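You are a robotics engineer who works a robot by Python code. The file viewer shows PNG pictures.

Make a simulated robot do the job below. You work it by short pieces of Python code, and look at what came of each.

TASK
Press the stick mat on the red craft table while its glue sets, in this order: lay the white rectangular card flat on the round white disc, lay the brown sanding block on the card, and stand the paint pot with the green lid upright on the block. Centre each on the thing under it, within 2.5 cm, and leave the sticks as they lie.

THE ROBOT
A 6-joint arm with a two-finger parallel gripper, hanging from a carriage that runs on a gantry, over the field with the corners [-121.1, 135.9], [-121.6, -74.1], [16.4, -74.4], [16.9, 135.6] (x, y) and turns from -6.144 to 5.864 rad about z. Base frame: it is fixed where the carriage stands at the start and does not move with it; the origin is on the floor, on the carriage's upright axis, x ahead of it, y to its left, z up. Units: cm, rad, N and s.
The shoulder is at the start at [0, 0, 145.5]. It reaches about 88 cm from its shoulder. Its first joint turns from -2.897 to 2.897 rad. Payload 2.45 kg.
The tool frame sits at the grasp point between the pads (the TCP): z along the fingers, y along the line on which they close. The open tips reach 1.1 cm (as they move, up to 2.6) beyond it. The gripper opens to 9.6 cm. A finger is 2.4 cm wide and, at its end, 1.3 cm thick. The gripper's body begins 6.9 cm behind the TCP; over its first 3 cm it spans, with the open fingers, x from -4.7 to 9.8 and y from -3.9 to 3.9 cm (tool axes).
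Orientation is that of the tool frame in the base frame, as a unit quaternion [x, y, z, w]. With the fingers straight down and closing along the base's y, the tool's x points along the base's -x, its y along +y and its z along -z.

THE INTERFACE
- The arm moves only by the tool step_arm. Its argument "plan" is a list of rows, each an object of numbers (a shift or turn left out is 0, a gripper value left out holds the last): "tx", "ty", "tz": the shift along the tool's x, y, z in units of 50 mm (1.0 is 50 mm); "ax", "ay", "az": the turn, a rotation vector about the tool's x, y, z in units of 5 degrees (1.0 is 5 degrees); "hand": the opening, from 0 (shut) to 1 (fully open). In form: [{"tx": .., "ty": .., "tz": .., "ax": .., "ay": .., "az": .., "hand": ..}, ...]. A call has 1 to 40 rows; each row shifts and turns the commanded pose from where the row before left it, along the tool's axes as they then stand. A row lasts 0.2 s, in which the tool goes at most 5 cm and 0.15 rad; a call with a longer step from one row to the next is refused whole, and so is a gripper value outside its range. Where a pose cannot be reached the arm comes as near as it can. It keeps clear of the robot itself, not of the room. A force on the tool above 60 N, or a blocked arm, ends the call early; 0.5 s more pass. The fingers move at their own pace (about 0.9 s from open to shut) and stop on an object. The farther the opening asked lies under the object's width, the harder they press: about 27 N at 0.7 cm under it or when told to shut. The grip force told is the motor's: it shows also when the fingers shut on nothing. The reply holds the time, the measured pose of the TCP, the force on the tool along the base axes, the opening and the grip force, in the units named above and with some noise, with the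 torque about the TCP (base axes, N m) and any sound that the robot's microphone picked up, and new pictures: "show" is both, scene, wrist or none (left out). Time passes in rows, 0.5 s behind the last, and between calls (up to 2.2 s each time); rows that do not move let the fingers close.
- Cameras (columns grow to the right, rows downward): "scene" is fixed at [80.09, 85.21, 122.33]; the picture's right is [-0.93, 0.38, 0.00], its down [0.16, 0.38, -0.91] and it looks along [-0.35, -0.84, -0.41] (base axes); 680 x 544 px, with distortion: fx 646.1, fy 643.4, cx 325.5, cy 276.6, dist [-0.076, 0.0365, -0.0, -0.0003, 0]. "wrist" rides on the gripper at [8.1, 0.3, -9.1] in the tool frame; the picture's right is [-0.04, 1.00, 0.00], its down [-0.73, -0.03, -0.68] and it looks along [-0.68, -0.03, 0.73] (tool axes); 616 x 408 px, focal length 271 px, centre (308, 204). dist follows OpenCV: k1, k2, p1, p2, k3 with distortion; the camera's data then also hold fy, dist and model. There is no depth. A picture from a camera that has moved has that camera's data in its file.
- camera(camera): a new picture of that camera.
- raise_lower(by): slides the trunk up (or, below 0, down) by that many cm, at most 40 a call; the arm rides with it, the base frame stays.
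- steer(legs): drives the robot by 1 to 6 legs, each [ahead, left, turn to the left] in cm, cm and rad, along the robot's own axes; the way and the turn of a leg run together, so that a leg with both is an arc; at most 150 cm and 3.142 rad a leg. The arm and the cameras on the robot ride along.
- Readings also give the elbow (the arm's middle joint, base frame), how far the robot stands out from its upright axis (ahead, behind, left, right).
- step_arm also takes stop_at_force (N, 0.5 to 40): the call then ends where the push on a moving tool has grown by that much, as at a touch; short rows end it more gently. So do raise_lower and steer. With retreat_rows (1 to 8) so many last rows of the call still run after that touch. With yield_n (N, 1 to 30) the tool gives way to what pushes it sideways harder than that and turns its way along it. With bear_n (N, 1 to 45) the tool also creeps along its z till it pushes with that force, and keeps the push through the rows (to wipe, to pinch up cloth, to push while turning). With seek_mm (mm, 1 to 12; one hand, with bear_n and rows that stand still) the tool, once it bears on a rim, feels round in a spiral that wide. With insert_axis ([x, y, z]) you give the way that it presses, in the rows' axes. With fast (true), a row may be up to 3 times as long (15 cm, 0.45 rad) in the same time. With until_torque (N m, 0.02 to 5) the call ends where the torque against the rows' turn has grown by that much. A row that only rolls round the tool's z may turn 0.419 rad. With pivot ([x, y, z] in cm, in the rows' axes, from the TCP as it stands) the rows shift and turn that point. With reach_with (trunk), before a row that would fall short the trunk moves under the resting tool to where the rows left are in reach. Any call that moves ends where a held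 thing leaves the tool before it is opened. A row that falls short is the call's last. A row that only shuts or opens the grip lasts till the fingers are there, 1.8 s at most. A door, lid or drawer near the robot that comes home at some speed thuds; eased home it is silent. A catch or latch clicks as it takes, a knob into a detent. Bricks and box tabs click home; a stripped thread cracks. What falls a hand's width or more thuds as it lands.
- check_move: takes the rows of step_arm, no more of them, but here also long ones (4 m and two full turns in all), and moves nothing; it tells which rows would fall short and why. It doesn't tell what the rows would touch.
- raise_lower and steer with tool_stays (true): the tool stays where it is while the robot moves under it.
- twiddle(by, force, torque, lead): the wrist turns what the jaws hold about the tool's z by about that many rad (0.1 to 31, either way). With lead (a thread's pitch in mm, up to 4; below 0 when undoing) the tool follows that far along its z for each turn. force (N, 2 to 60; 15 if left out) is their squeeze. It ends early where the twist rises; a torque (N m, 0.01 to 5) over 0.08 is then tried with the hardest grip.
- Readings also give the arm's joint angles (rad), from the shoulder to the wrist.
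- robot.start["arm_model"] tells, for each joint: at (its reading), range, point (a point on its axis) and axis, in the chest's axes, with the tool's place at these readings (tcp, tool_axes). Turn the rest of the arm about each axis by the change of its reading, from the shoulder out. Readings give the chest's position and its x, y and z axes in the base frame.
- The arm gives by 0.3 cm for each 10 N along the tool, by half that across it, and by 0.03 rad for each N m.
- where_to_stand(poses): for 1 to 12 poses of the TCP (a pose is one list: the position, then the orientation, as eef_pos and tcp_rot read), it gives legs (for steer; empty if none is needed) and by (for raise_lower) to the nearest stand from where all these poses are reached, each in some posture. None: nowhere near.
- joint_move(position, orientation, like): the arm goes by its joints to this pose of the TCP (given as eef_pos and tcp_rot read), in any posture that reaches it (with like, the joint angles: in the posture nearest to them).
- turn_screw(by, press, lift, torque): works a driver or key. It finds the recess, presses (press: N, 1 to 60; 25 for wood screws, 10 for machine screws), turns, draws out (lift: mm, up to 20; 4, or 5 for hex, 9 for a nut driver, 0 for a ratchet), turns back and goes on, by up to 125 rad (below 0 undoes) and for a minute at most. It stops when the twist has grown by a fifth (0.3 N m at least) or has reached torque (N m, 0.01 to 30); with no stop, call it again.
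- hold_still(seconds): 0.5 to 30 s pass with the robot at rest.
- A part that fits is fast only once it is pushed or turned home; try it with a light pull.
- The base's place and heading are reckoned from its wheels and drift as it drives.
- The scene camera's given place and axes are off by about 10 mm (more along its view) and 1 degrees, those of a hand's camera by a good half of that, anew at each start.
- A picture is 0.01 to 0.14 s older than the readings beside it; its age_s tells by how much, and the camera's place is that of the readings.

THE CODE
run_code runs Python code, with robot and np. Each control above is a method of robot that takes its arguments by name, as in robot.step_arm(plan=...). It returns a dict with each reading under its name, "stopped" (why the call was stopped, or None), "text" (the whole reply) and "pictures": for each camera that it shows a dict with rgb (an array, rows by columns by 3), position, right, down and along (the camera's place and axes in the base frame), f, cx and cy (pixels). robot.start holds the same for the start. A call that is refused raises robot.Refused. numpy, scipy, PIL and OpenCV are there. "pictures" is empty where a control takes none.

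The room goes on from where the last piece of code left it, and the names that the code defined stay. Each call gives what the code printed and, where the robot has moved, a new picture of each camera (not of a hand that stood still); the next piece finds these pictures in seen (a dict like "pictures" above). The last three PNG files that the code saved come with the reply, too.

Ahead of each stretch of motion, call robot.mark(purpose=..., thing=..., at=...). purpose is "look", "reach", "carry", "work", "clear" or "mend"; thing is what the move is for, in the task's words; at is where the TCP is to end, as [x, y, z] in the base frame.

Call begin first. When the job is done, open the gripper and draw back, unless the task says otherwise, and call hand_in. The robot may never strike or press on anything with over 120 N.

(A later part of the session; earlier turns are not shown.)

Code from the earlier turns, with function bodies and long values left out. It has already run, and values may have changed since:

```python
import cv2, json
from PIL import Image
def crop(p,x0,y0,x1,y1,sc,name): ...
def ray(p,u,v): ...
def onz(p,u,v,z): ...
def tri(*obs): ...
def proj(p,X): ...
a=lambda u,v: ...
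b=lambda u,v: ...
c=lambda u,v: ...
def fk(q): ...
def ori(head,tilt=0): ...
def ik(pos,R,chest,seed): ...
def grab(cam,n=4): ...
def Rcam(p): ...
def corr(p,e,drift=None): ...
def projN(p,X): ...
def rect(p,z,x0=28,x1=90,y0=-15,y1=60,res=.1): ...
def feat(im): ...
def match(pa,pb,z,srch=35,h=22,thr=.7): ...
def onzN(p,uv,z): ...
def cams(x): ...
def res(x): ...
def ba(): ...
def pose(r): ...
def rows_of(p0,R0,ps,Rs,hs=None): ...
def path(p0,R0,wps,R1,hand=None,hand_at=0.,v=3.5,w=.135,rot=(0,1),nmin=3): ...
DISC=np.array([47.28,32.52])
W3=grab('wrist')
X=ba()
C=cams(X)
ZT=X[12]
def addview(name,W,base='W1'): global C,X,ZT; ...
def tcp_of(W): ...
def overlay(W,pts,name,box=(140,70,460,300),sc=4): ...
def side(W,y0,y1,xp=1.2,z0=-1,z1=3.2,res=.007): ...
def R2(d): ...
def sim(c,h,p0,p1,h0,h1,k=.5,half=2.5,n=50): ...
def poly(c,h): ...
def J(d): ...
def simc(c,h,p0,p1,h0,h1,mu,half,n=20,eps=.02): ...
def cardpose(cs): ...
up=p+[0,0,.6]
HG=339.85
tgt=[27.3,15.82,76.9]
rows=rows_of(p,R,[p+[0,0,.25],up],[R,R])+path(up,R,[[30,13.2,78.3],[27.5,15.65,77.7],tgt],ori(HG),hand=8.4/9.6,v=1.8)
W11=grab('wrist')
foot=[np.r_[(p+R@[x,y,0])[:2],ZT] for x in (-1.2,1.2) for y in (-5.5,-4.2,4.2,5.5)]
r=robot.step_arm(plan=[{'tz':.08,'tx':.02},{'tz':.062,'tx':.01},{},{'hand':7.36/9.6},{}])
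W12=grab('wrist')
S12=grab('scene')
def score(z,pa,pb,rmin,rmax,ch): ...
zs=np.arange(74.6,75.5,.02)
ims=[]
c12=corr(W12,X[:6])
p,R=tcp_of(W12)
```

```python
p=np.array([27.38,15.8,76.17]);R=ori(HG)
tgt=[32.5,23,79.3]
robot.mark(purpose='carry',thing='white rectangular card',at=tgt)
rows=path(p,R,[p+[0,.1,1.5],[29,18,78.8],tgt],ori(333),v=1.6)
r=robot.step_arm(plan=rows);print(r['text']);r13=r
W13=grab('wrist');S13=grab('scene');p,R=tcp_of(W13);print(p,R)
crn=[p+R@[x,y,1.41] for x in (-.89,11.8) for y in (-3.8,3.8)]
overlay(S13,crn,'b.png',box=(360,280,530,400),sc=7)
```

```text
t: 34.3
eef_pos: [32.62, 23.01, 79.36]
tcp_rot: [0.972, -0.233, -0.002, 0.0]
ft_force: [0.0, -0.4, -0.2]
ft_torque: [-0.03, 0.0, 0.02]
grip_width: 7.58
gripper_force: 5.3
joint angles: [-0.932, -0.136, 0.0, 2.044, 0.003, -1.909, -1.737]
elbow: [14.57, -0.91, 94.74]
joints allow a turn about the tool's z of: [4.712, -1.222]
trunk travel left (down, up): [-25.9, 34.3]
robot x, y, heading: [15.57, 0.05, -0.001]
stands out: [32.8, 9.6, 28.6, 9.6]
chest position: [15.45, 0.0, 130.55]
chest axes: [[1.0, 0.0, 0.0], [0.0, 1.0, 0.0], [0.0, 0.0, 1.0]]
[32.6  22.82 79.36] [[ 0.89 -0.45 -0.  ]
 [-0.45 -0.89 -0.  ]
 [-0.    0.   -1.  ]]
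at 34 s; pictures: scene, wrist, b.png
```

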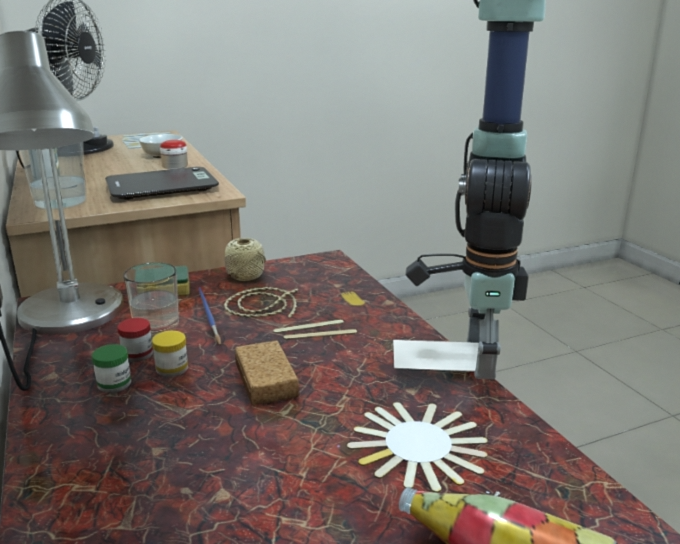

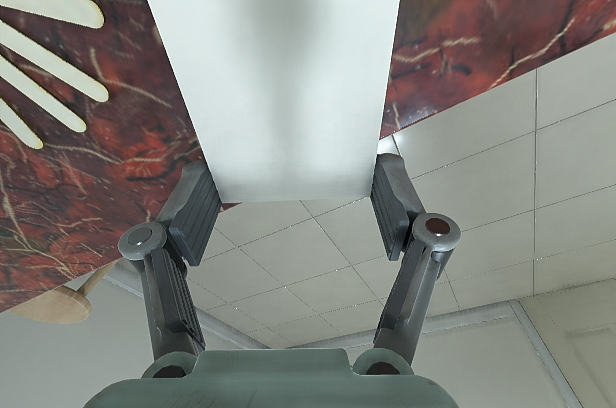

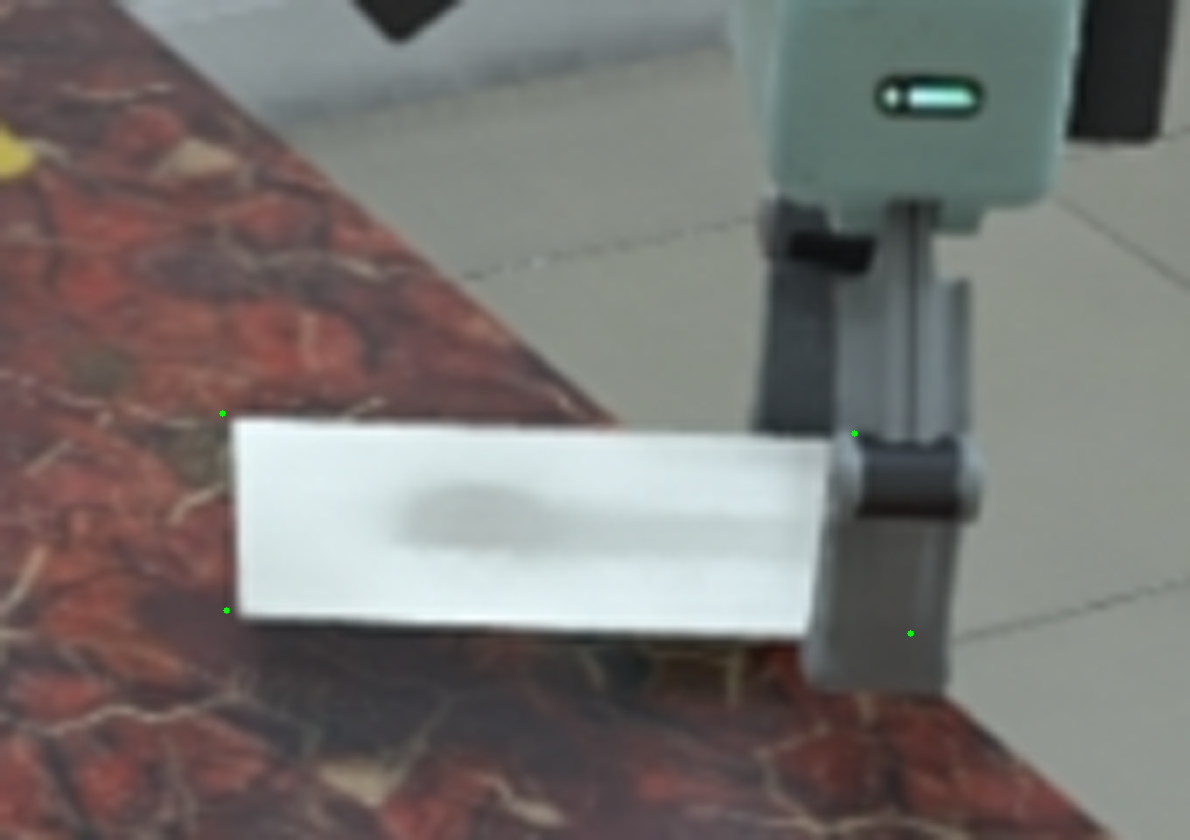

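```python
p=np.array([32.54,22.96,79.33]);R=ori(333)
Rp=ori(320,-3.5);off=Rp@[5.35,0,1.41];tgt=[float(DISC[0]-off[0]),float(DISC[1]-off[1]),77.3];print(tgt)
robot.mark(purpose='carry',thing='white rectangular card',at=tgt)
rows=path(p,R,[np.array(tgt)+[-1.2,-1.5,1.5],np.array(tgt)+[0,0,.3]],Rp,v=2.2,rot=(0,.9))+rows_of(np.array(tgt)+[0,0,.3],Rp,[np.array(tgt)+[0,0,.1],np.array(tgt)],[Rp,Rp])
r=robot.step_arm(plan=rows);print(r['text']);r14=r;P14=np.array(tgt)
W14=grab('wrist');S14=grab('scene');p,R=tcp_of(W14);print(p,R)
crn=[p+R@[x,y,1.41] for x in (-.89,11.8) for y in (-3.8,3.8)]
overlay(S14,crn+[np.r_[DISC,ZT+.8]],'b.png',box=(330,380,510,510),sc=7)
```

```text
[43.25524636659548, 35.89716928936916, 77.3]
t: 37.5
eef_pos: [43.14, 36.03, 77.42]
tcp_rot: [0.94, -0.341, -0.028, -0.012]
ft_force: [-0.1, -0.3, 0.4]
ft_torque: [-0.03, -0.01, -0.01]
grip_width: 7.58
gripper_force: 5.5
joint angles: [-0.885, 0.325, 0.0, 1.414, 0.063, -1.733, -1.55]
elbow: [25.01, 11.32, 98.16]
joints allow a turn about the tool's z of: [4.538, -1.396]
trunk travel left (down, up): [-25.9, 34.3]
robot x, y, heading: [15.57, 0.05, -0.001]
stands out: [36.9, 9.7, 40.8, 9.7]
chest position: [15.46, -0.01, 130.55]
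chest axes: [[1.0, 0.0, 0.0], [0.0, 1.0, -0.0001], [0.0, 0.0001, 1.0]]
[43.23 35.73 77.41] [[ 0.77 -0.64 -0.05]
 [-0.64 -0.77  0.04]
 [-0.06 -0.   -1.  ]]
at 38 s; pictures: scene, wrist, b.png
```

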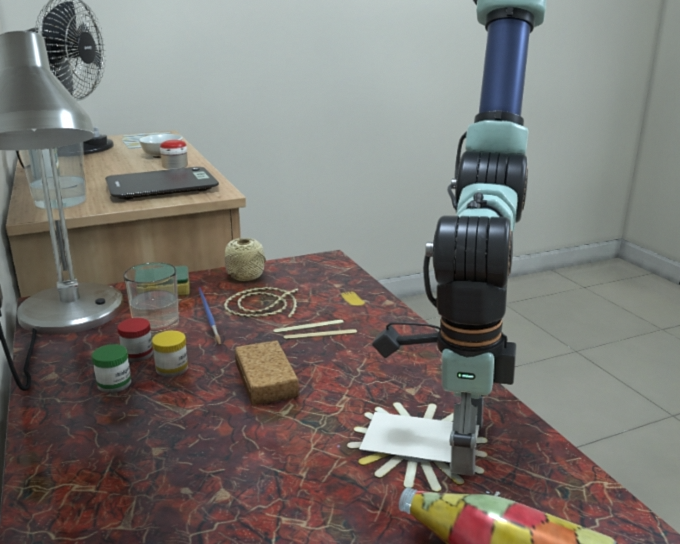

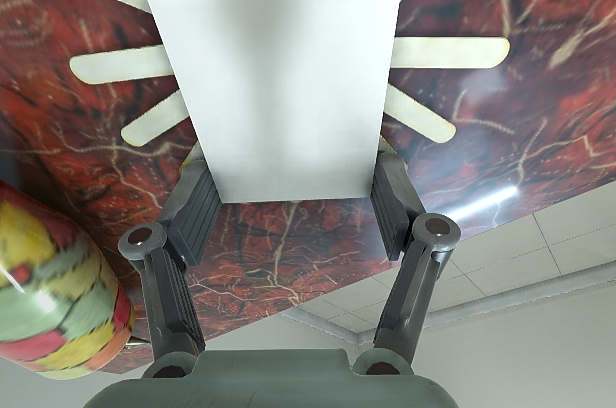

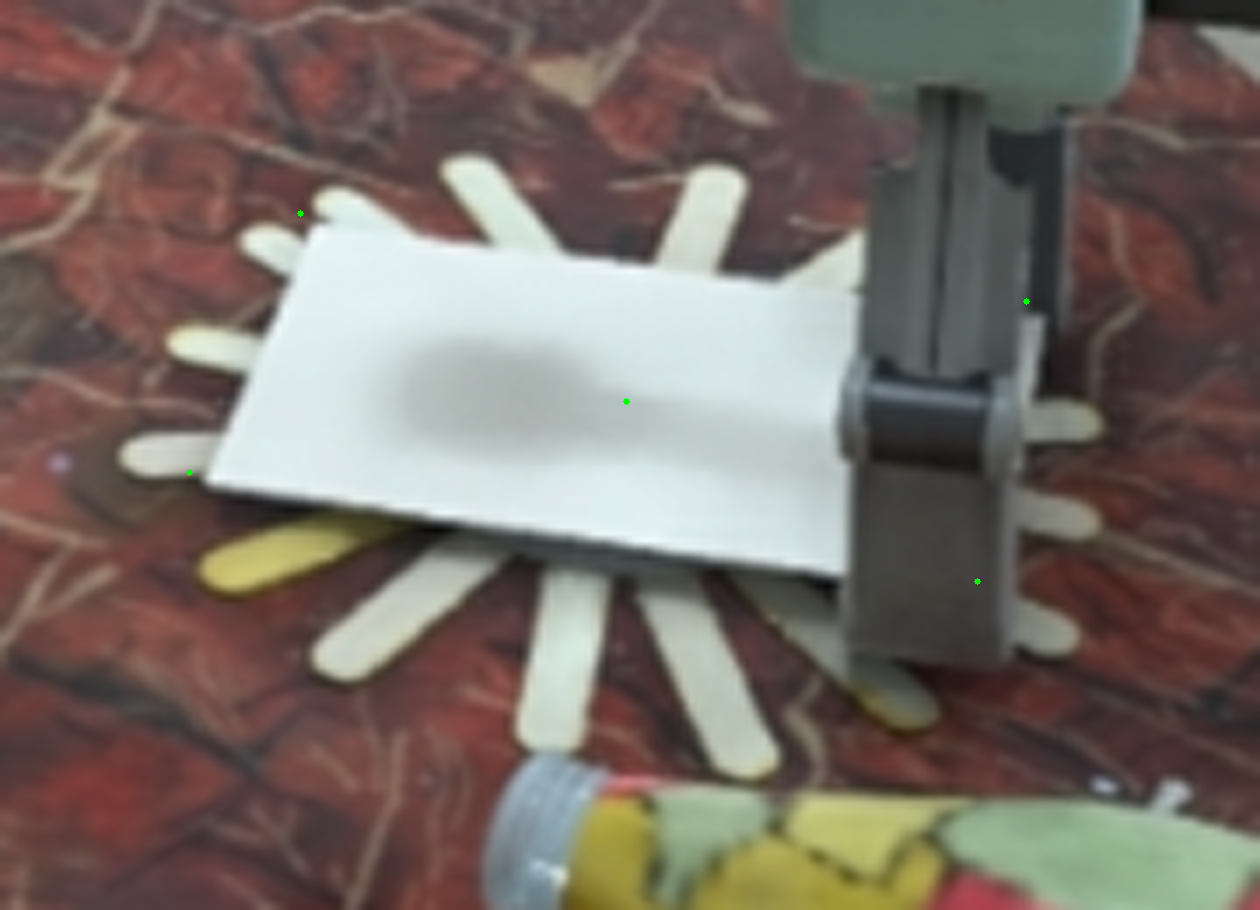

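```python
p=P14+[0,0,.1];low=p+[0,0,-.15]
robot.mark(purpose='clear',thing='white rectangular card',at=[float(v) for v in low])
r=robot.step_arm(plan=rows_of(p,Rp,[low],[Rp])+[{'hand':8.6/9.6}]);print(r['text'])
BLK=np.array([59.74,12.65]);HB=265.7
if r['stopped'] is None and r['grip_width']>8.3:
    tgt=[*map(float,BLK),80.3]
    robot.mark(purpose='reach',thing='brown sanding block',at=tgt)
    r=robot.step_arm(plan=path(low,Rp,[low+[0,0,1.8],[47,30.5,81.3],[58.2,14.8,81.3],tgt],ori(HB),rot=(.08,.95),v=3.2));print(r['text']);r15=r
W15=grab('wrist');S15=grab('scene');p,R=tcp_of(W15);print(p,R)
overlay(S15,[np.r_[DISC,ZT+.3]],'b.png',box=(330,380,510,510),sc=7)
overlay(W15,[np.r_[BLK+R2(HB)@[x,y],77.45] for x,y in ((5.37,3.1),(5.37,-3.1),(-5.37,3.1),(-5.37,-3.1),(0,0))],'a.png',box=(130,0,470,300),sc=3.5)
```

```text
t: 38.2
eef_pos: [43.3, 36.03, 77.28]
tcp_rot: [0.94, -0.341, -0.028, -0.012]
ft_force: [0.6, -0.3, 0.3]
ft_torque: [-0.02, 0.03, -0.02]
grip_width: 8.63
gripper_force: 0.1
joint angles: [-0.885, 0.325, 0.0, 1.41, 0.063, -1.73, -1.55]
elbow: [25.01, 11.32, 98.16]
joints allow a turn about the tool's z of: [4.538, -1.396]
trunk travel left (down, up): [-25.9, 34.3]
robot x, y, heading: [15.57, 0.05, -0.001]
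stands out: [36.9, 9.7, 41.2, 9.7]
chest position: [15.45, 0.0, 130.55]
chest axes: [[1.0, 0.0, 0.0], [0.0, 1.0, 0.0], [0.0, 0.0, 1.0]]
t: 41.6
eef_pos: [59.62, 12.73, 80.33]
tcp_rot: [-0.68, 0.733, 0.002, -0.003]
ft_force: [0.7, 0.2, 0.6]
ft_torque: [0.01, 0.01, -0.02]
grip_width: 8.63
gripper_force: 0.1
joint angles: [-0.281, 0.356, 0.0, 1.461, 0.0, -1.822, -1.216]
elbow: [30.74, 4.32, 98.55]
joints allow a turn about the tool's z of: [4.189, -1.745]
trunk travel left (down, up): [-25.9, 34.3]
robot x, y, heading: [15.57, 0.05, -0.001]
stands out: [50.7, 9.4, 17.5, 9.4]
chest position: [15.45, -0.01, 130.55]
chest axes: [[1.0, 0.0, 0.0], [0.0, 1.0, -0.0001], [0.0, 0.0001, 1.0]]
[59.6  12.7  80.25] [[-0.07 -1.   -0.01]
 [-1.    0.07 -0.  ]
 [ 0.    0.01 -1.  ]]
at 42 s; pictures: scene, wrist, b.png, a.png
```

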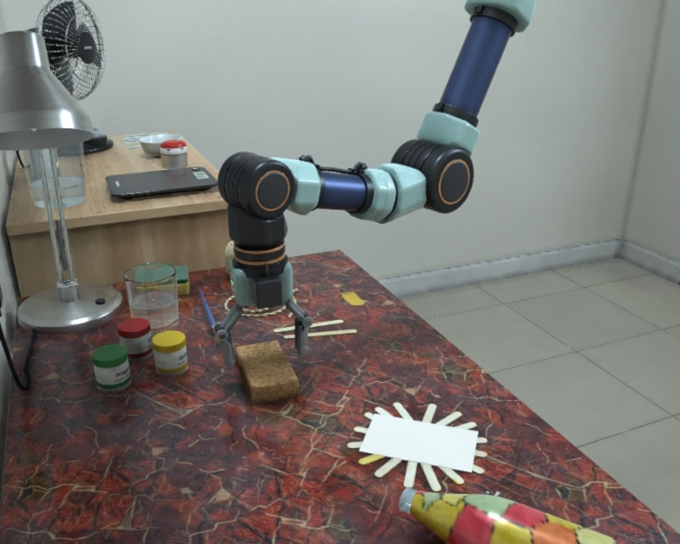

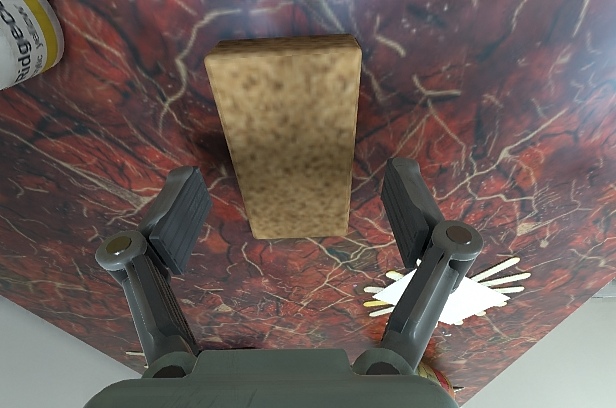

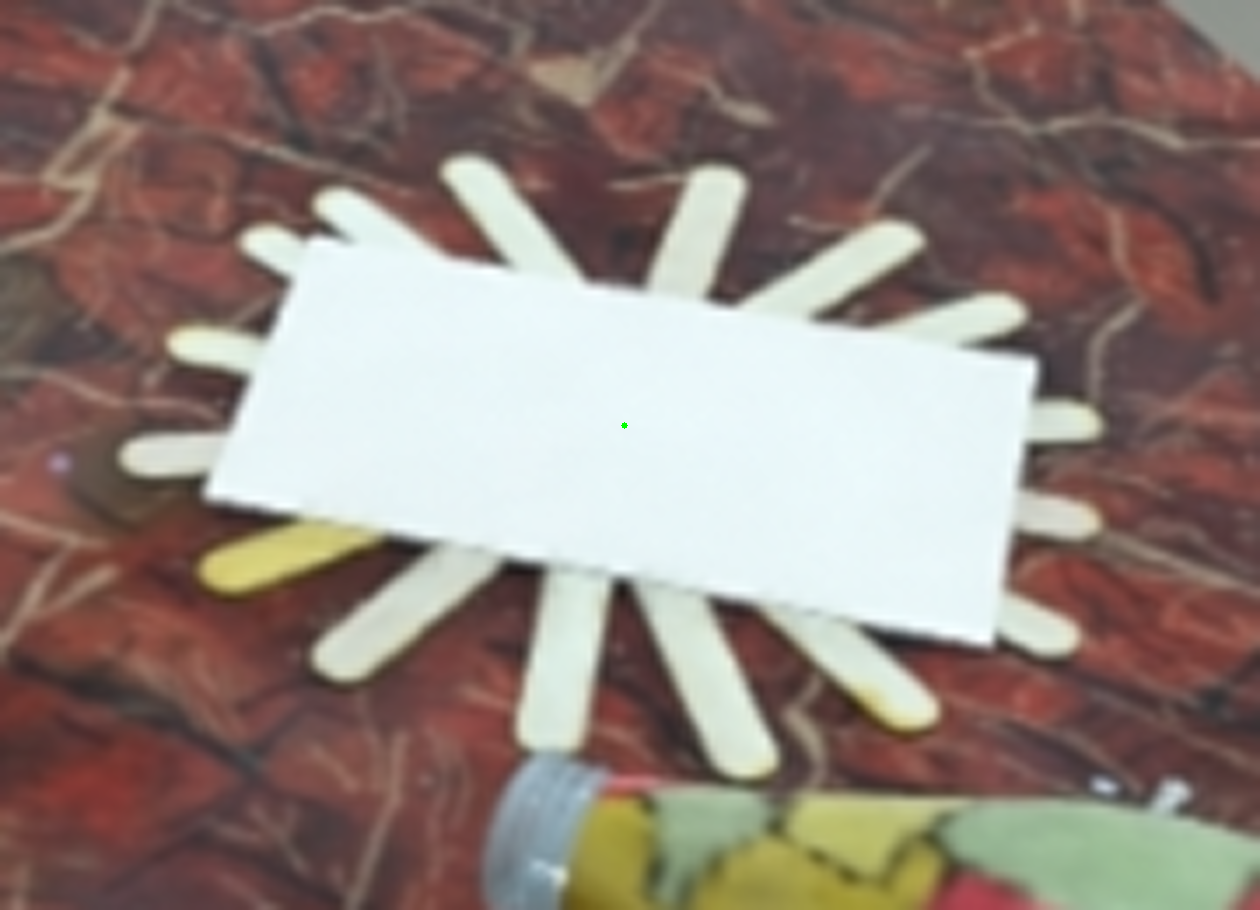

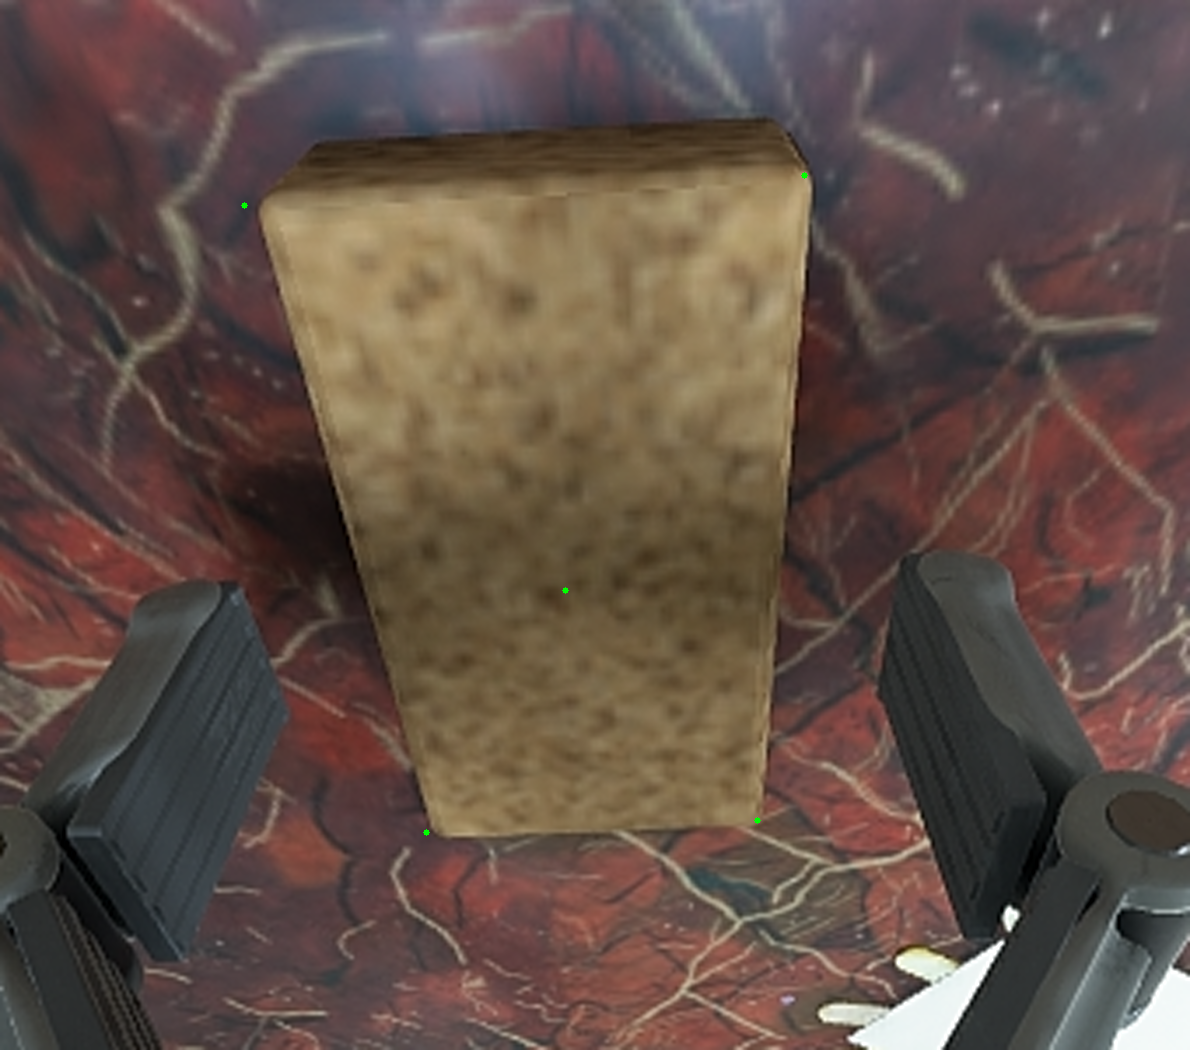

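```python
cs=np.array([onz(C['S'],330+(u+.5)/7-.5,380+(v+.5)/7-.5,ZT+.3) for u,v in [(201,497),(311,236),(1039,358),(993,647)]]);CC,HC=cardpose(cs);print('card',CC,HC,'off',CC-DISC)
p=np.array([59.63,12.7,80.3]);R=ori(HB);tgt=[59.63,12.7,77.9]
robot.mark(purpose='reach',thing='brown sanding block',at=tgt)
r=robot.step_arm(plan=path(p,R,[tgt],R,hand=7.6/9.6,v=1.2)+[{'hand':5.55/9.6},{}]);print(r['text']);r16=r;P16=np.array(tgt)
W16=grab('wrist');print(tcp_of(W16))
```

```text
card [47.22 32.62] 320.46904164869466 off [-0.06  0.1 ]
t: 43.7
eef_pos: [59.68, 12.65, 77.78]
tcp_rot: [-0.681, 0.732, -0.002, 0.003]
ft_force: [-0.4, -0.6, 1.0]
mean force: [0.12, -0.3, 0.3]
ft_torque: [0.05, -0.04, 0.02]
grip_width: 6.19
gripper_force: 20.8
joint angles: [-0.279, 0.344, 0.0, 1.4, 0.0, -1.738, -1.218]
elbow: [30.13, 4.04, 98.57]
joints allow a turn about the tool's z of: [4.189, -1.745]
trunk travel left (down, up): [-25.9, 34.3]
robot x, y, heading: [15.57, 0.05, -0.001]
stands out: [49.4, 9.4, 17.5, 9.4]
chest position: [15.45, 0.0, 130.55]
chest axes: [[1.0, 0.0, 0.0], [0.0, 1.0, 0.0], [0.0, 0.0, 1.0]]
(array([59.7 , 12.61, 77.84]), array([[-0.07, -1.  ,  0.  ],
       [-1.  ,  0.07,  0.  ],
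       [-0.  , -0.  , -1.  ]]))
at 44 s; pictures: scene, wrist
```

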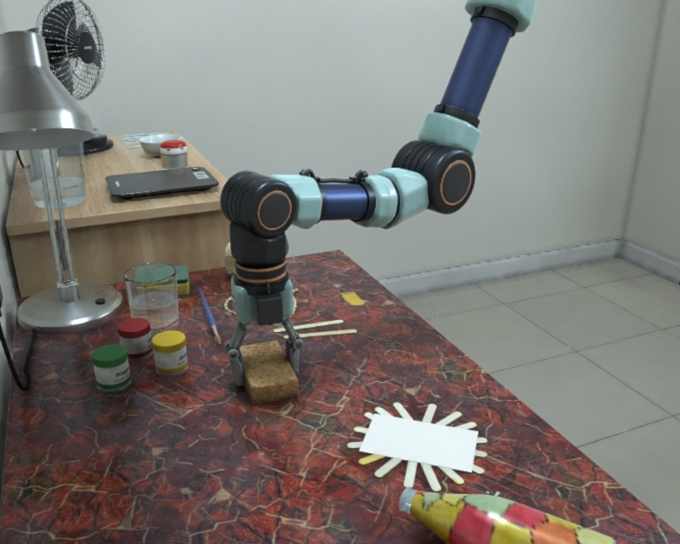

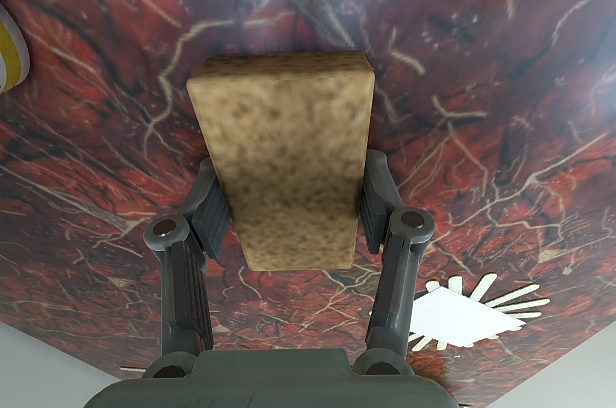

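```python
p=np.array([59.66,12.66,77.85]);R=ori(HB);Rb=ori(320.4);tgt=np.array([47.27,32.56,78.7])
robot.mark(purpose='carry',thing='brown sanding block',at=[47.27,32.56,78.15])
r=robot.step_arm(plan=path(p,R,[p+[-.1,.2,1.8],[53.5,22.6,81.3],tgt+[.2,-.3,1.3],tgt],Rb,rot=(.06,.92),v=2.6));print(r['text'])
if r['stopped'] is None:
    r=robot.step_arm(plan=[{'tz':.035}]*2+[{'tz':.016}]*7,stop_at_force=2.5);print(r['text']);r17=r
W17=grab('wrist');S17=grab('scene');print(tcp_of(W17))
crop(S17,330,380,510,510,7,'b.png')
```

```text
t: 47.1
eef_pos: [47.29, 32.8, 78.87]
tcp_rot: [0.941, -0.339, 0.0, 0.001]
ft_force: [0.7, -0.3, -0.1]
ft_torque: [0.01, -0.02, -0.01]
grip_width: 6.19
gripper_force: 21.6
joint angles: [-0.801, 0.337, 0.0, 1.442, 0.0, -1.777, -1.648]
elbow: [25.74, 10.85, 98.31]
joints allow a turn about the tool's z of: [4.538, -1.222]
trunk travel left (down, up): [-25.9, 34.3]
robot x, y, heading: [15.57, 0.05, -0.001]
stands out: [40.5, 9.7, 38.1, 9.7]
chest position: [15.45, 0.01, 130.55]
chest axes: [[1.0, 0.0, 0.0], [0.0, 1.0, 0.0001], [0.0, -0.0001, 1.0]]
t: 49.1
eef_pos: [47.29, 32.55, 78.14]
tcp_rot: [0.94, -0.34, 0.0, 0.001]
ft_force: [0.5, -0.4, 0.6]
ft_torque: [0.02, -0.02, -0.02]
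grip_width: 6.19
gripper_force: 20.8
joint angles: [-0.798, 0.33, 0.0, 1.428, 0.0, -1.758, -1.651]
elbow: [26.05, 10.95, 98.07]
joints allow a turn about the tool's z of: [4.538, -1.222]
trunk travel left (down, up): [-25.9, 34.3]
robot x, y, heading: [15.57, 0.05, -0.001]
stands out: [40.5, 9.7, 37.9, 9.7]
chest position: [15.45, 0.0, 130.55]
chest axes: [[1.0, 0.0, 0.0], [0.0, 1.0, 0.0], [0.0, 0.0, 1.0]]
stopped in row 8: the force on the tool changed by as much as was asked; the commanded pose now lies on the row's line, as far along as the tool got
(array([47.26, 32.39, 78.08]), array([[ 0.77, -0.64,  0.  ],
       [-0.64, -0.77, -0.  ],
       [ 0.  ,  0.  , -1.  ]]))
at 49 s; pictures: scene, wrist, b.png
```

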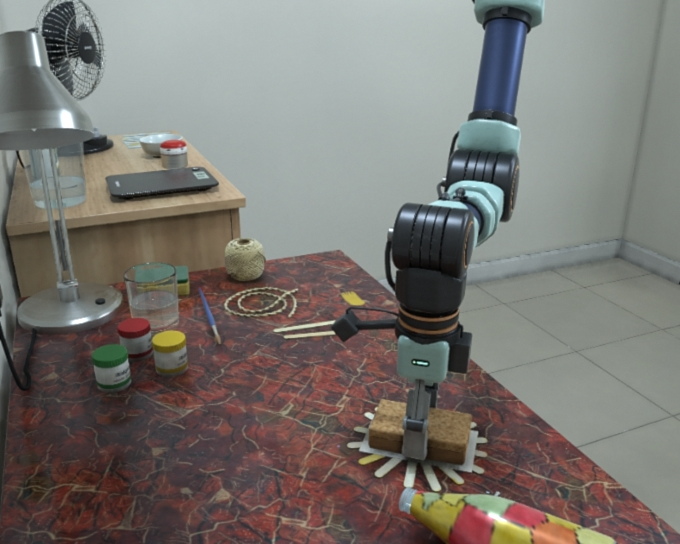

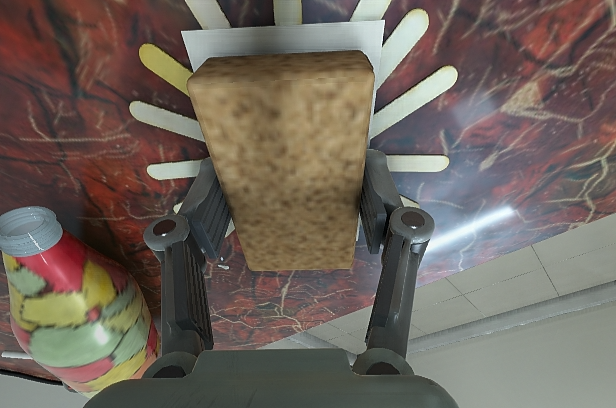

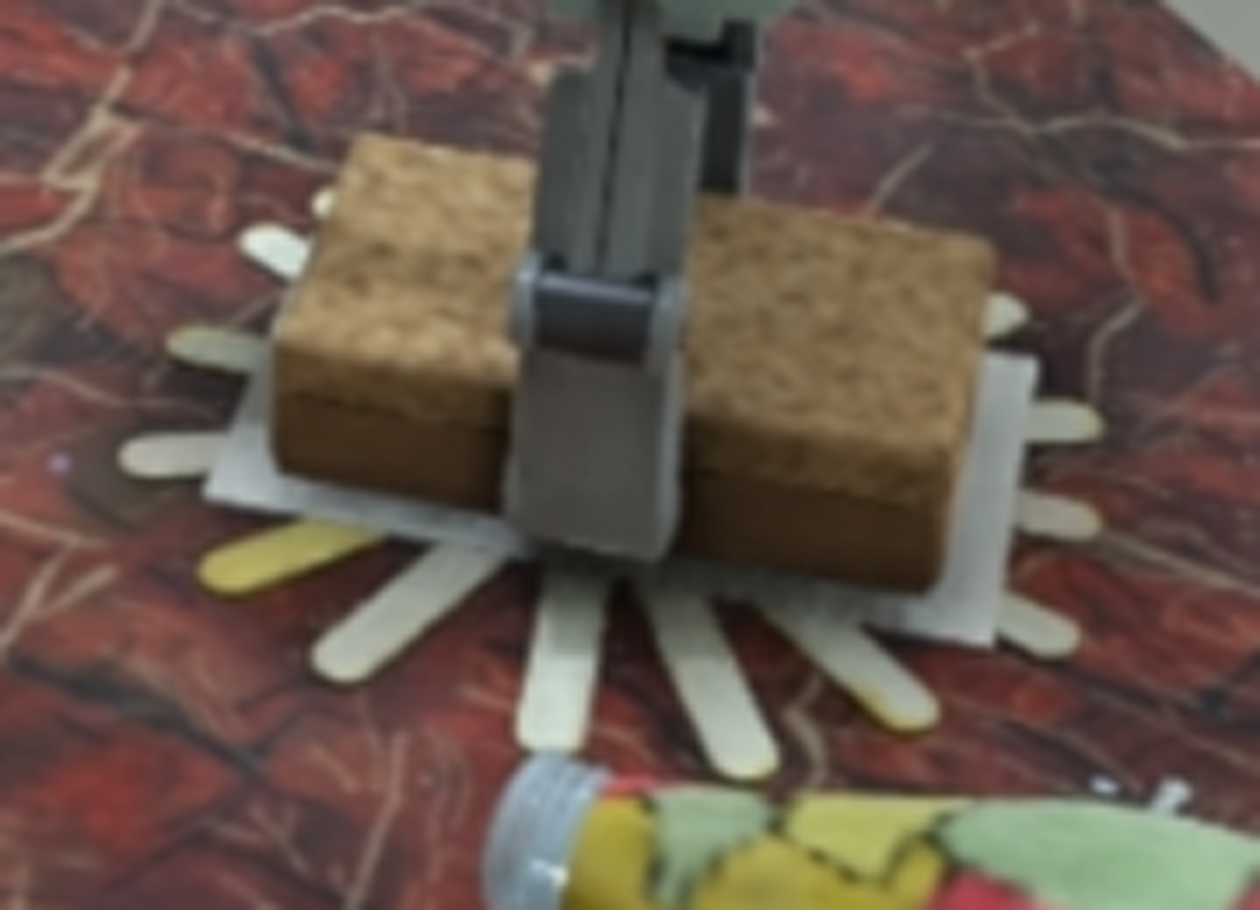

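```python
POT=np.array([79.1,5.98]);Rg=ori(330,35);G=np.r_[POT-.2*R2(330)[:,0],78.6];PRE=G-6*Rg[:,2]
p=np.array([47.28,32.55,78.12])
rows=path(p,Rb,[p+[0,0,3],[53,27.8,84],[70,11.6,85],PRE],Rg,hand=6.6/9.6,hand_at=.3,rot=(.08,.85),v=3.2)
chk=robot.check_move(plan=rows)['text'];print(chk,len(rows),PRE)
chk2=robot.check_move(plan=rows+rows_of(PRE,Rg,[G],[Rg]))['text'];print(chk2)
if chk==chk2=='every row is in reach':
    robot.mark(purpose='clear',thing='brown sanding block',at=[float(v) for v in p])
    r=robot.step_arm(plan=[{'hand':7.9/9.6}]);print(r['grip_width'],r['stopped'])
    if r['grip_width']>7.5:
        robot.mark(purpose='reach',thing='paint pot with the green lid',at=[float(v) for v in PRE])
        r=robot.step_arm(plan=rows);print(r['text']);r18=r
        W18=grab('wrist');S18=grab('scene');print(tcp_of(W18))
        overlay(W18,[np.r_[POT+2.25*R2(a_)[:,0],79.55] for a_ in range(0,360,30)],'a.png',box=(130,60,500,330),sc=3.5)
        crop(S18,330,380,510,510,7,'b.png')
```

```text
every row is in reach 18 [75.95  7.8  83.51]
every row is in reach
7.93 None
t: 53.7
eef_pos: [76.19, 8.05, 83.58]
tcp_rot: [0.922, -0.246, 0.29, 0.078]
ft_force: [-0.1, 0.5, 0.0]
ft_torque: [-0.01, 0.02, 0.01]
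grip_width: 6.61
gripper_force: 0.2
joint angles: [-0.283, 0.527, 0.0, 1.159, -0.45, -1.267, -2.293]
elbow: [35.69, 6.25, 101.61]
joints allow a turn about the tool's z of: [5.236, -0.698]
trunk travel left (down, up): [-25.9, 34.3]
robot x, y, heading: [15.57, 0.05, -0.001]
stands out: [64.7, 9.4, 20.2, 9.4]
chest position: [15.45, 0.0, 130.55]
chest axes: [[1.0, 0.0, 0.0], [0.0, 1.0, 0.0], [0.0, 0.0, 1.0]]
(array([76.08,  7.88, 83.43]), array([[ 0.71, -0.5 ,  0.5 ],
       [-0.41, -0.87, -0.29],
       [ 0.57,  0.  , -0.82]]))
at 54 s; pictures: scene, wrist, a.png, b.png
```

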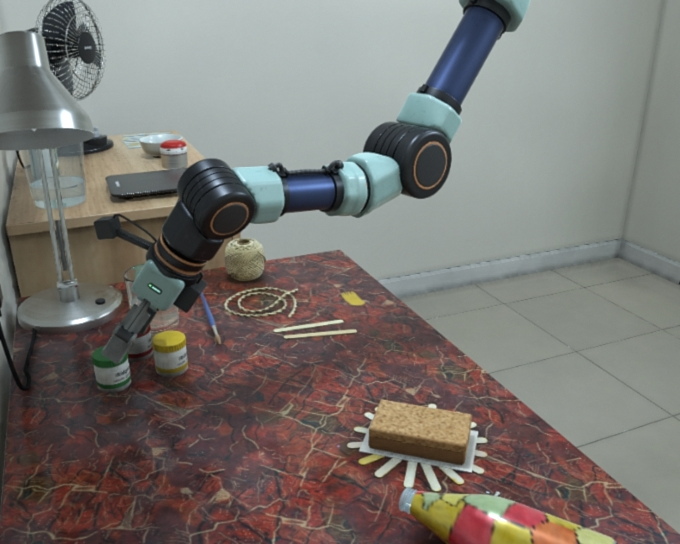

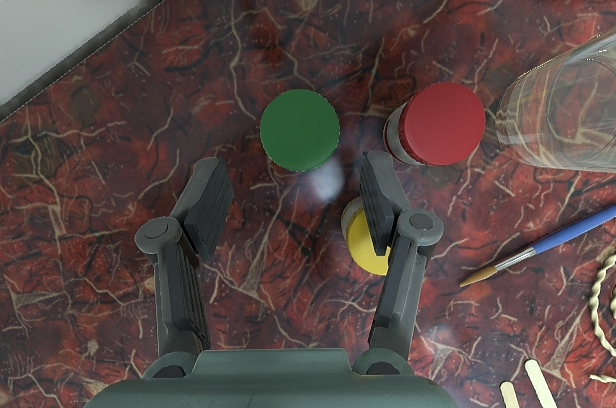

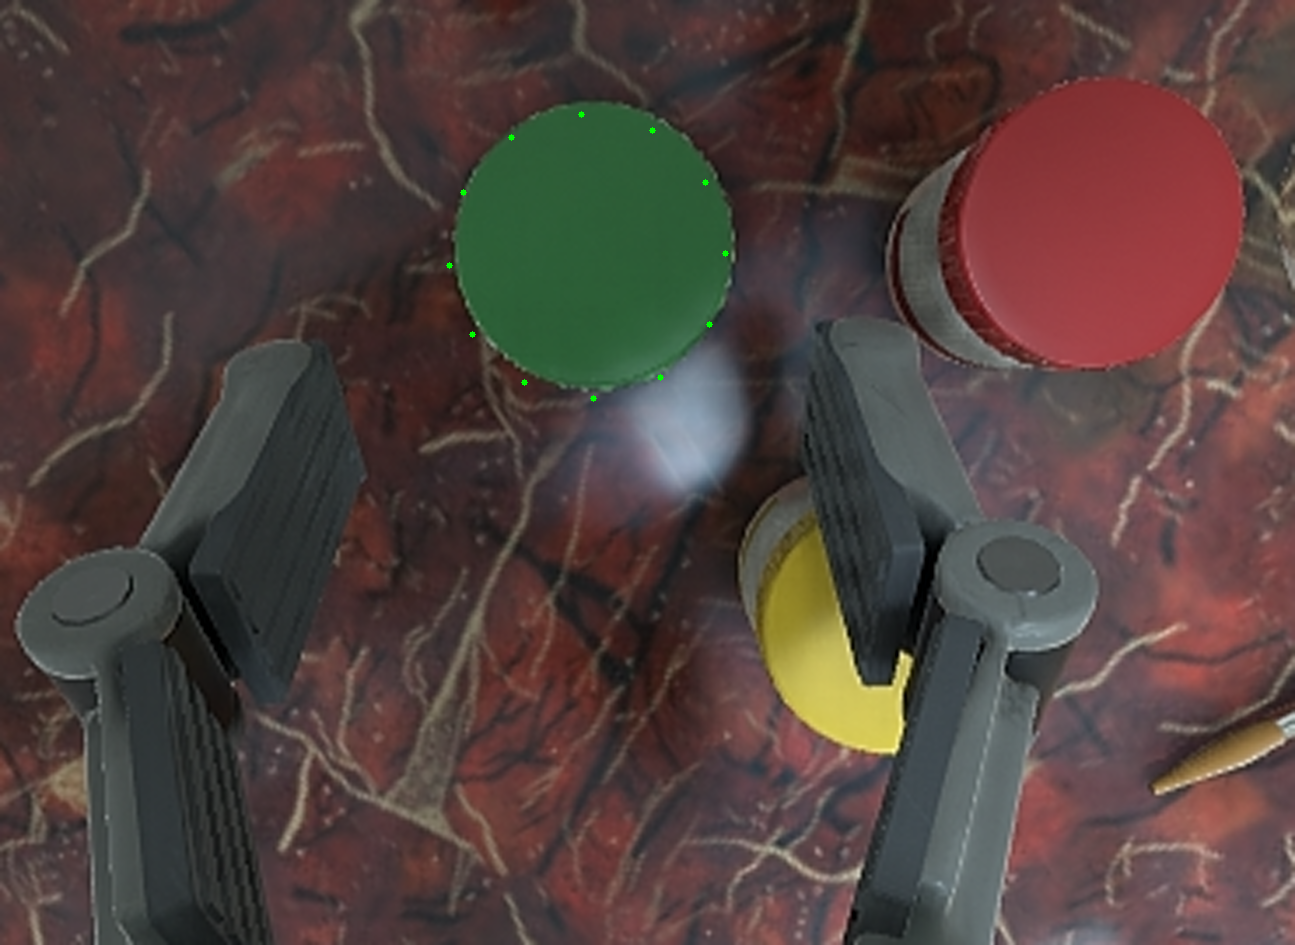

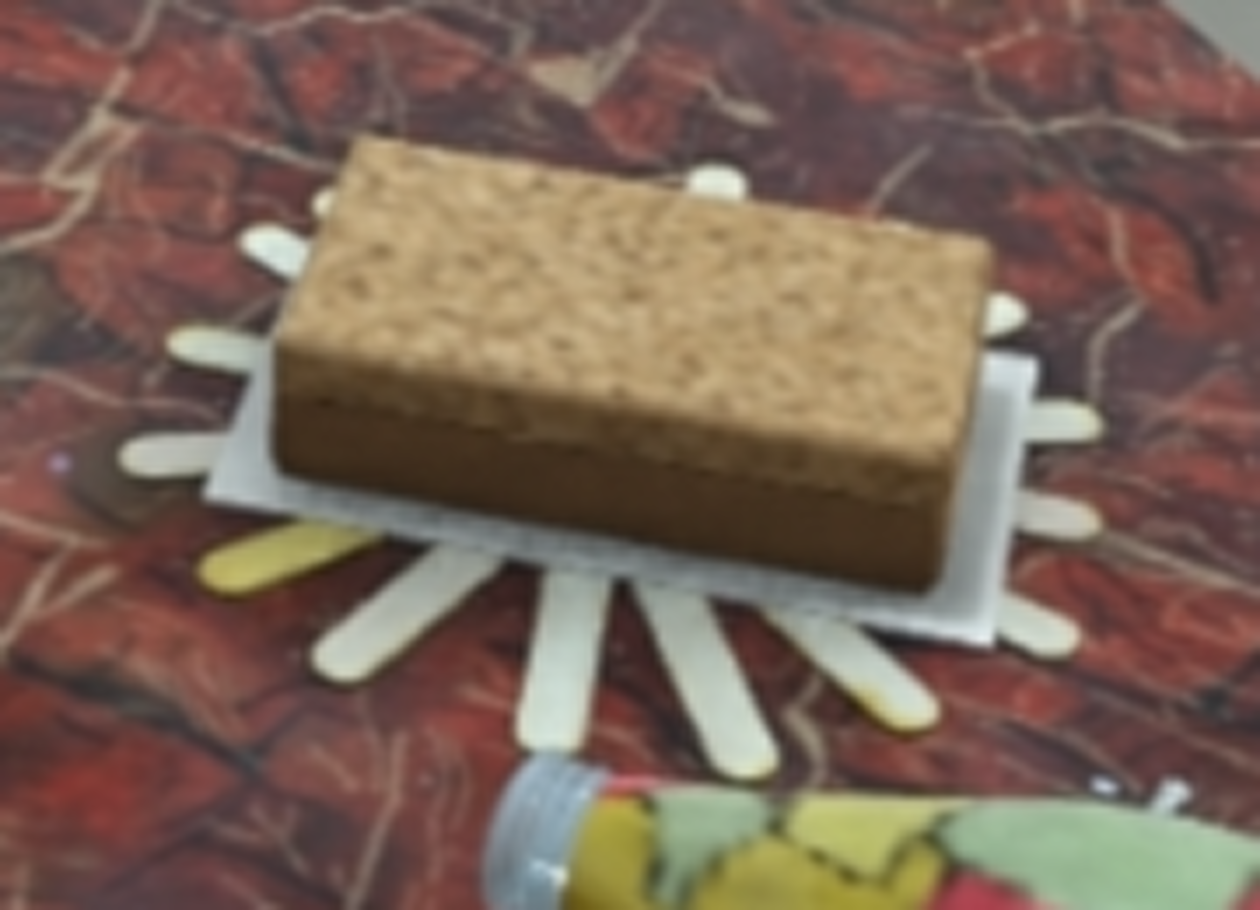

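```python
c18=corr(W18,X[:6]);POT=onz(c18,130+595.5/3.5-.5,60+245.5/3.5-.5,79.55)[:2];print(POT)
cs=np.array([onz(C['S'],330+(u+.5)/7-.5,380+(v+.5)/7-.5,77.72) for u,v in [(272,338),(358,134),(995,239),(955,459)]]);BC=cs.mean(0)[:2];print('block',BC,BC-CC)
p=np.array([76.08,7.9,83.48]);G=np.r_[POT-.2*R2(330)[:,0],78.55]
robot.mark(purpose='reach',thing='paint pot with the green lid',at=[float(v) for v in G])
r=robot.step_arm(plan=path(p,Rg,[G],Rg,hand=6.0/9.6,v=1.5),show='wrist');print(r['eef_pos'],r['ft_force'],r['stopped'])
Wg=r['pictures']['wrist'];im=Wg['rgb'].astype(int);m=(im[...,1]>im[...,0]+25)&(im[...,1]>im[...,2]+18);m[330:]=0
vv,uu=np.nonzero(m);now=onz(corr(Wg,X[:6]),np.median(uu),np.median(vv),79.55)[:2];print('pot now',now,m.sum())
if r['stopped'] is None and np.linalg.norm(now-POT)<.6:
    r=robot.step_arm(plan=[{'hand':3.8/9.6},{}]);print(r['text']);r19=r
W19=grab('wrist');S19=grab('scene');print(tcp_of(W19))
crop(S19,60,290,240,410,6,'b.png')
```

```text
[79.21  5.75]
block [47.13 32.49] [-0.08 -0.13]
[78.92, 5.91, 78.57] [-0.6, 0.3, -0.8] None
pot now [79.37  5.71] 9304
t: 56.4
eef_pos: [78.96, 5.89, 78.82]
tcp_rot: [0.921, -0.247, 0.291, 0.078]
ft_force: [-0.6, -0.4, 3.4]
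mean force: [-0.04, 0.31, 1.28]
ft_torque: [0.05, -0.02, 0.03]
grip_width: 4.5
gripper_force: 21.1
joint angles: [-0.23, 0.642, 0.0, 0.801, -0.476, -1.023, -2.225]
elbow: [38.76, 5.29, 104.32]
joints allow a turn about the tool's z of: [5.236, -0.698]
trunk travel left (down, up): [-25.9, 34.3]
robot x, y, heading: [15.57, 0.05, -0.001]
stands out: [67.3, 9.4, 18.2, 9.4]
chest position: [15.46, 0.0, 130.56]
chest axes: [[1.0, -0.0001, 0.0001], [0.0001, 1.0, 0.0], [-0.0001, 0.0, 1.0]]
(array([79.08,  5.82, 78.74]), array([[ 0.71, -0.5 ,  0.5 ],
       [-0.41, -0.87, -0.29],
       [ 0.58, -0.  , -0.82]]))
at 56 s; pictures: scene, wrist, b.png
```

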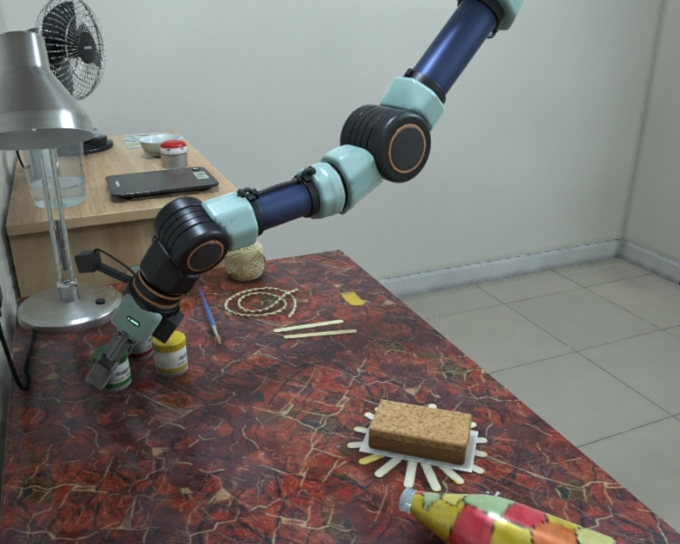

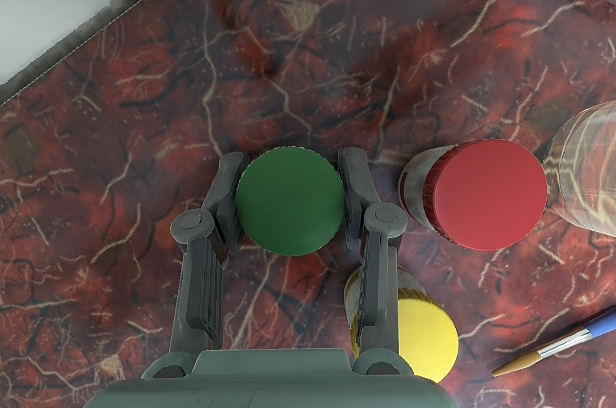

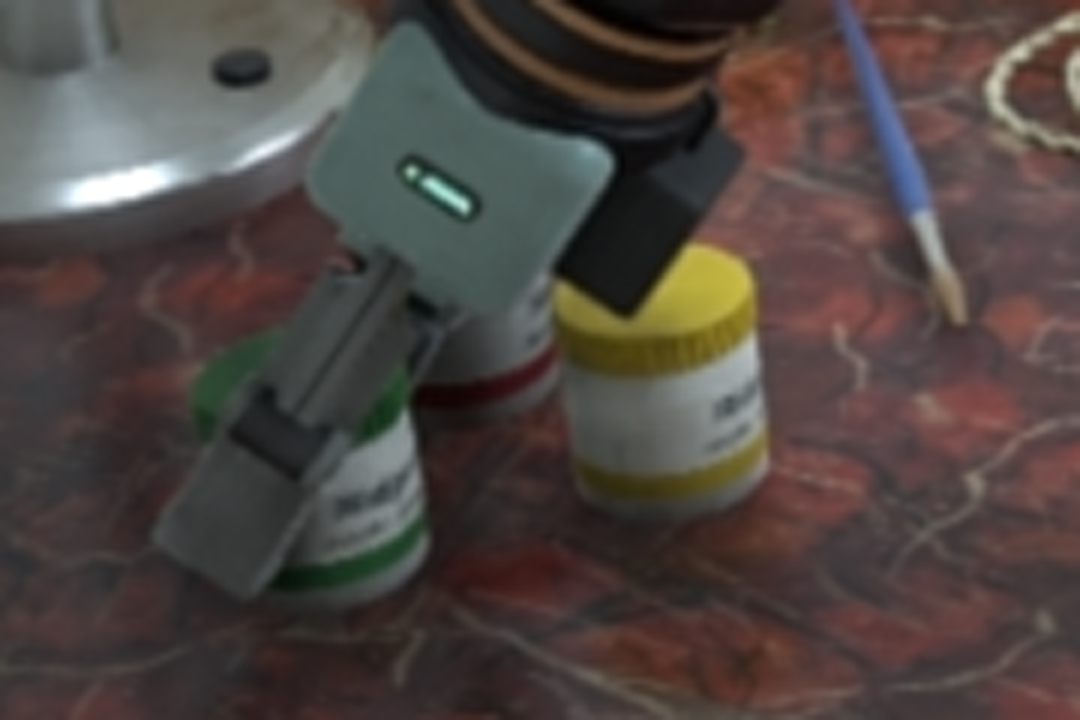

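```python
p=np.array([79.03,5.86,78.65]);fw=np.r_[R2(330)[:,0],0]
tgt=np.r_[np.array([47.2,32.52])-.2*fw[:2],82.4]
rows=path(p,Rg,[p+[0,0,1.6]-.1*fw,p+[0,0,4.8]-2.6*fw,p+[0,0,6.2]-8*fw,[50,30.2,84.3],tgt],Rg,v=2.6)
chk=robot.check_move(plan=rows)['text'];print(chk,len(rows));print(path.ps[:6],path.ps[-5:])
if chk=='every row is in reach':
    robot.mark(purpose='carry',thing='paint pot with the green lid',at=[float(tgt[0]),float(tgt[1]),81.8])
    r=robot.step_arm(plan=rows);print(r['text'])
    if r['stopped'] is None:
        r=robot.step_arm(plan=[{'tz':.04}]*2+[{'tz':.018}]*8,stop_at_force=2.5);print(r['text']);r20=r
    W20=grab('wrist');S20=grab('scene');print(tcp_of(W20))
    crop(S20,330,330,520,510,6,'b.png')
```

```text
every row is in reach 22
[[79.02  5.87 79.25]
 [78.8   6.   80.89]
 [77.5   6.74 82.87]
 [75.88  7.66 83.92]
 [73.87  8.77 84.61]
 [71.89 10.   84.85]] [[51.54 28.85 84.39]
 [49.9  30.28 84.29]
 [48.3  31.6  83.43]
 [47.34 32.37 82.64]
 [47.03 32.62 82.4 ]]
t: 61.3
eef_pos: [47.04, 32.72, 82.34]
tcp_rot: [0.921, -0.247, 0.291, 0.078]
ft_force: [-0.1, -0.9, 0.0]
ft_torque: [0.01, -0.03, 0.0]
grip_width: 4.5
gripper_force: 21.3
joint angles: [-1.091, 0.29, 0.0, 1.494, -0.625, -1.768, -1.66]
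elbow: [21.85, 11.73, 97.77]
joints allow a turn about the tool's z of: [4.538, -1.222]
trunk travel left (down, up): [-25.9, 34.3]
robot x, y, heading: [15.57, 0.05, -0.001]
stands out: [35.2, 9.4, 45.1, 9.4]
chest position: [15.46, 0.0, 130.55]
chest axes: [[1.0, -0.0001, 0.0], [0.0001, 1.0, 0.0], [0.0, 0.0, 1.0]]
t: 62.7
eef_pos: [47.06, 32.62, 82.09]
tcp_rot: [0.921, -0.247, 0.291, 0.076]
ft_force: [0.6, 0.2, 0.0]
ft_torque: [0.0, -0.02, -0.01]
grip_width: 4.5
gripper_force: 21.7
joint angles: [-1.086, 0.284, 0.0, 1.491, -0.625, -1.759, -1.66]
elbow: [21.61, 11.86, 97.66]
joints allow a turn about the tool's z of: [4.538, -1.222]
trunk travel left (down, up): [-25.9, 34.3]
robot x, y, heading: [15.57, 0.05, -0.001]
stands out: [35.4, 9.4, 44.9, 9.4]
chest position: [15.46, 0.0, 130.55]
chest axes: [[1.0, 0.0, 0.0], [0.0, 1.0, 0.0], [0.0, 0.0, 1.0]]
stopped in row 4: the force on the tool changed by as much as was asked; the commanded pose now lies on the row's line, as far along as the tool got
(array([46.96, 32.29, 82.09]), array([[ 0.71, -0.5 ,  0.5 ],
       [-0.41, -0.87, -0.29],
       [ 0.58,  0.  , -0.82]]))
at 63 s; pictures: scene, wrist, b.png
```

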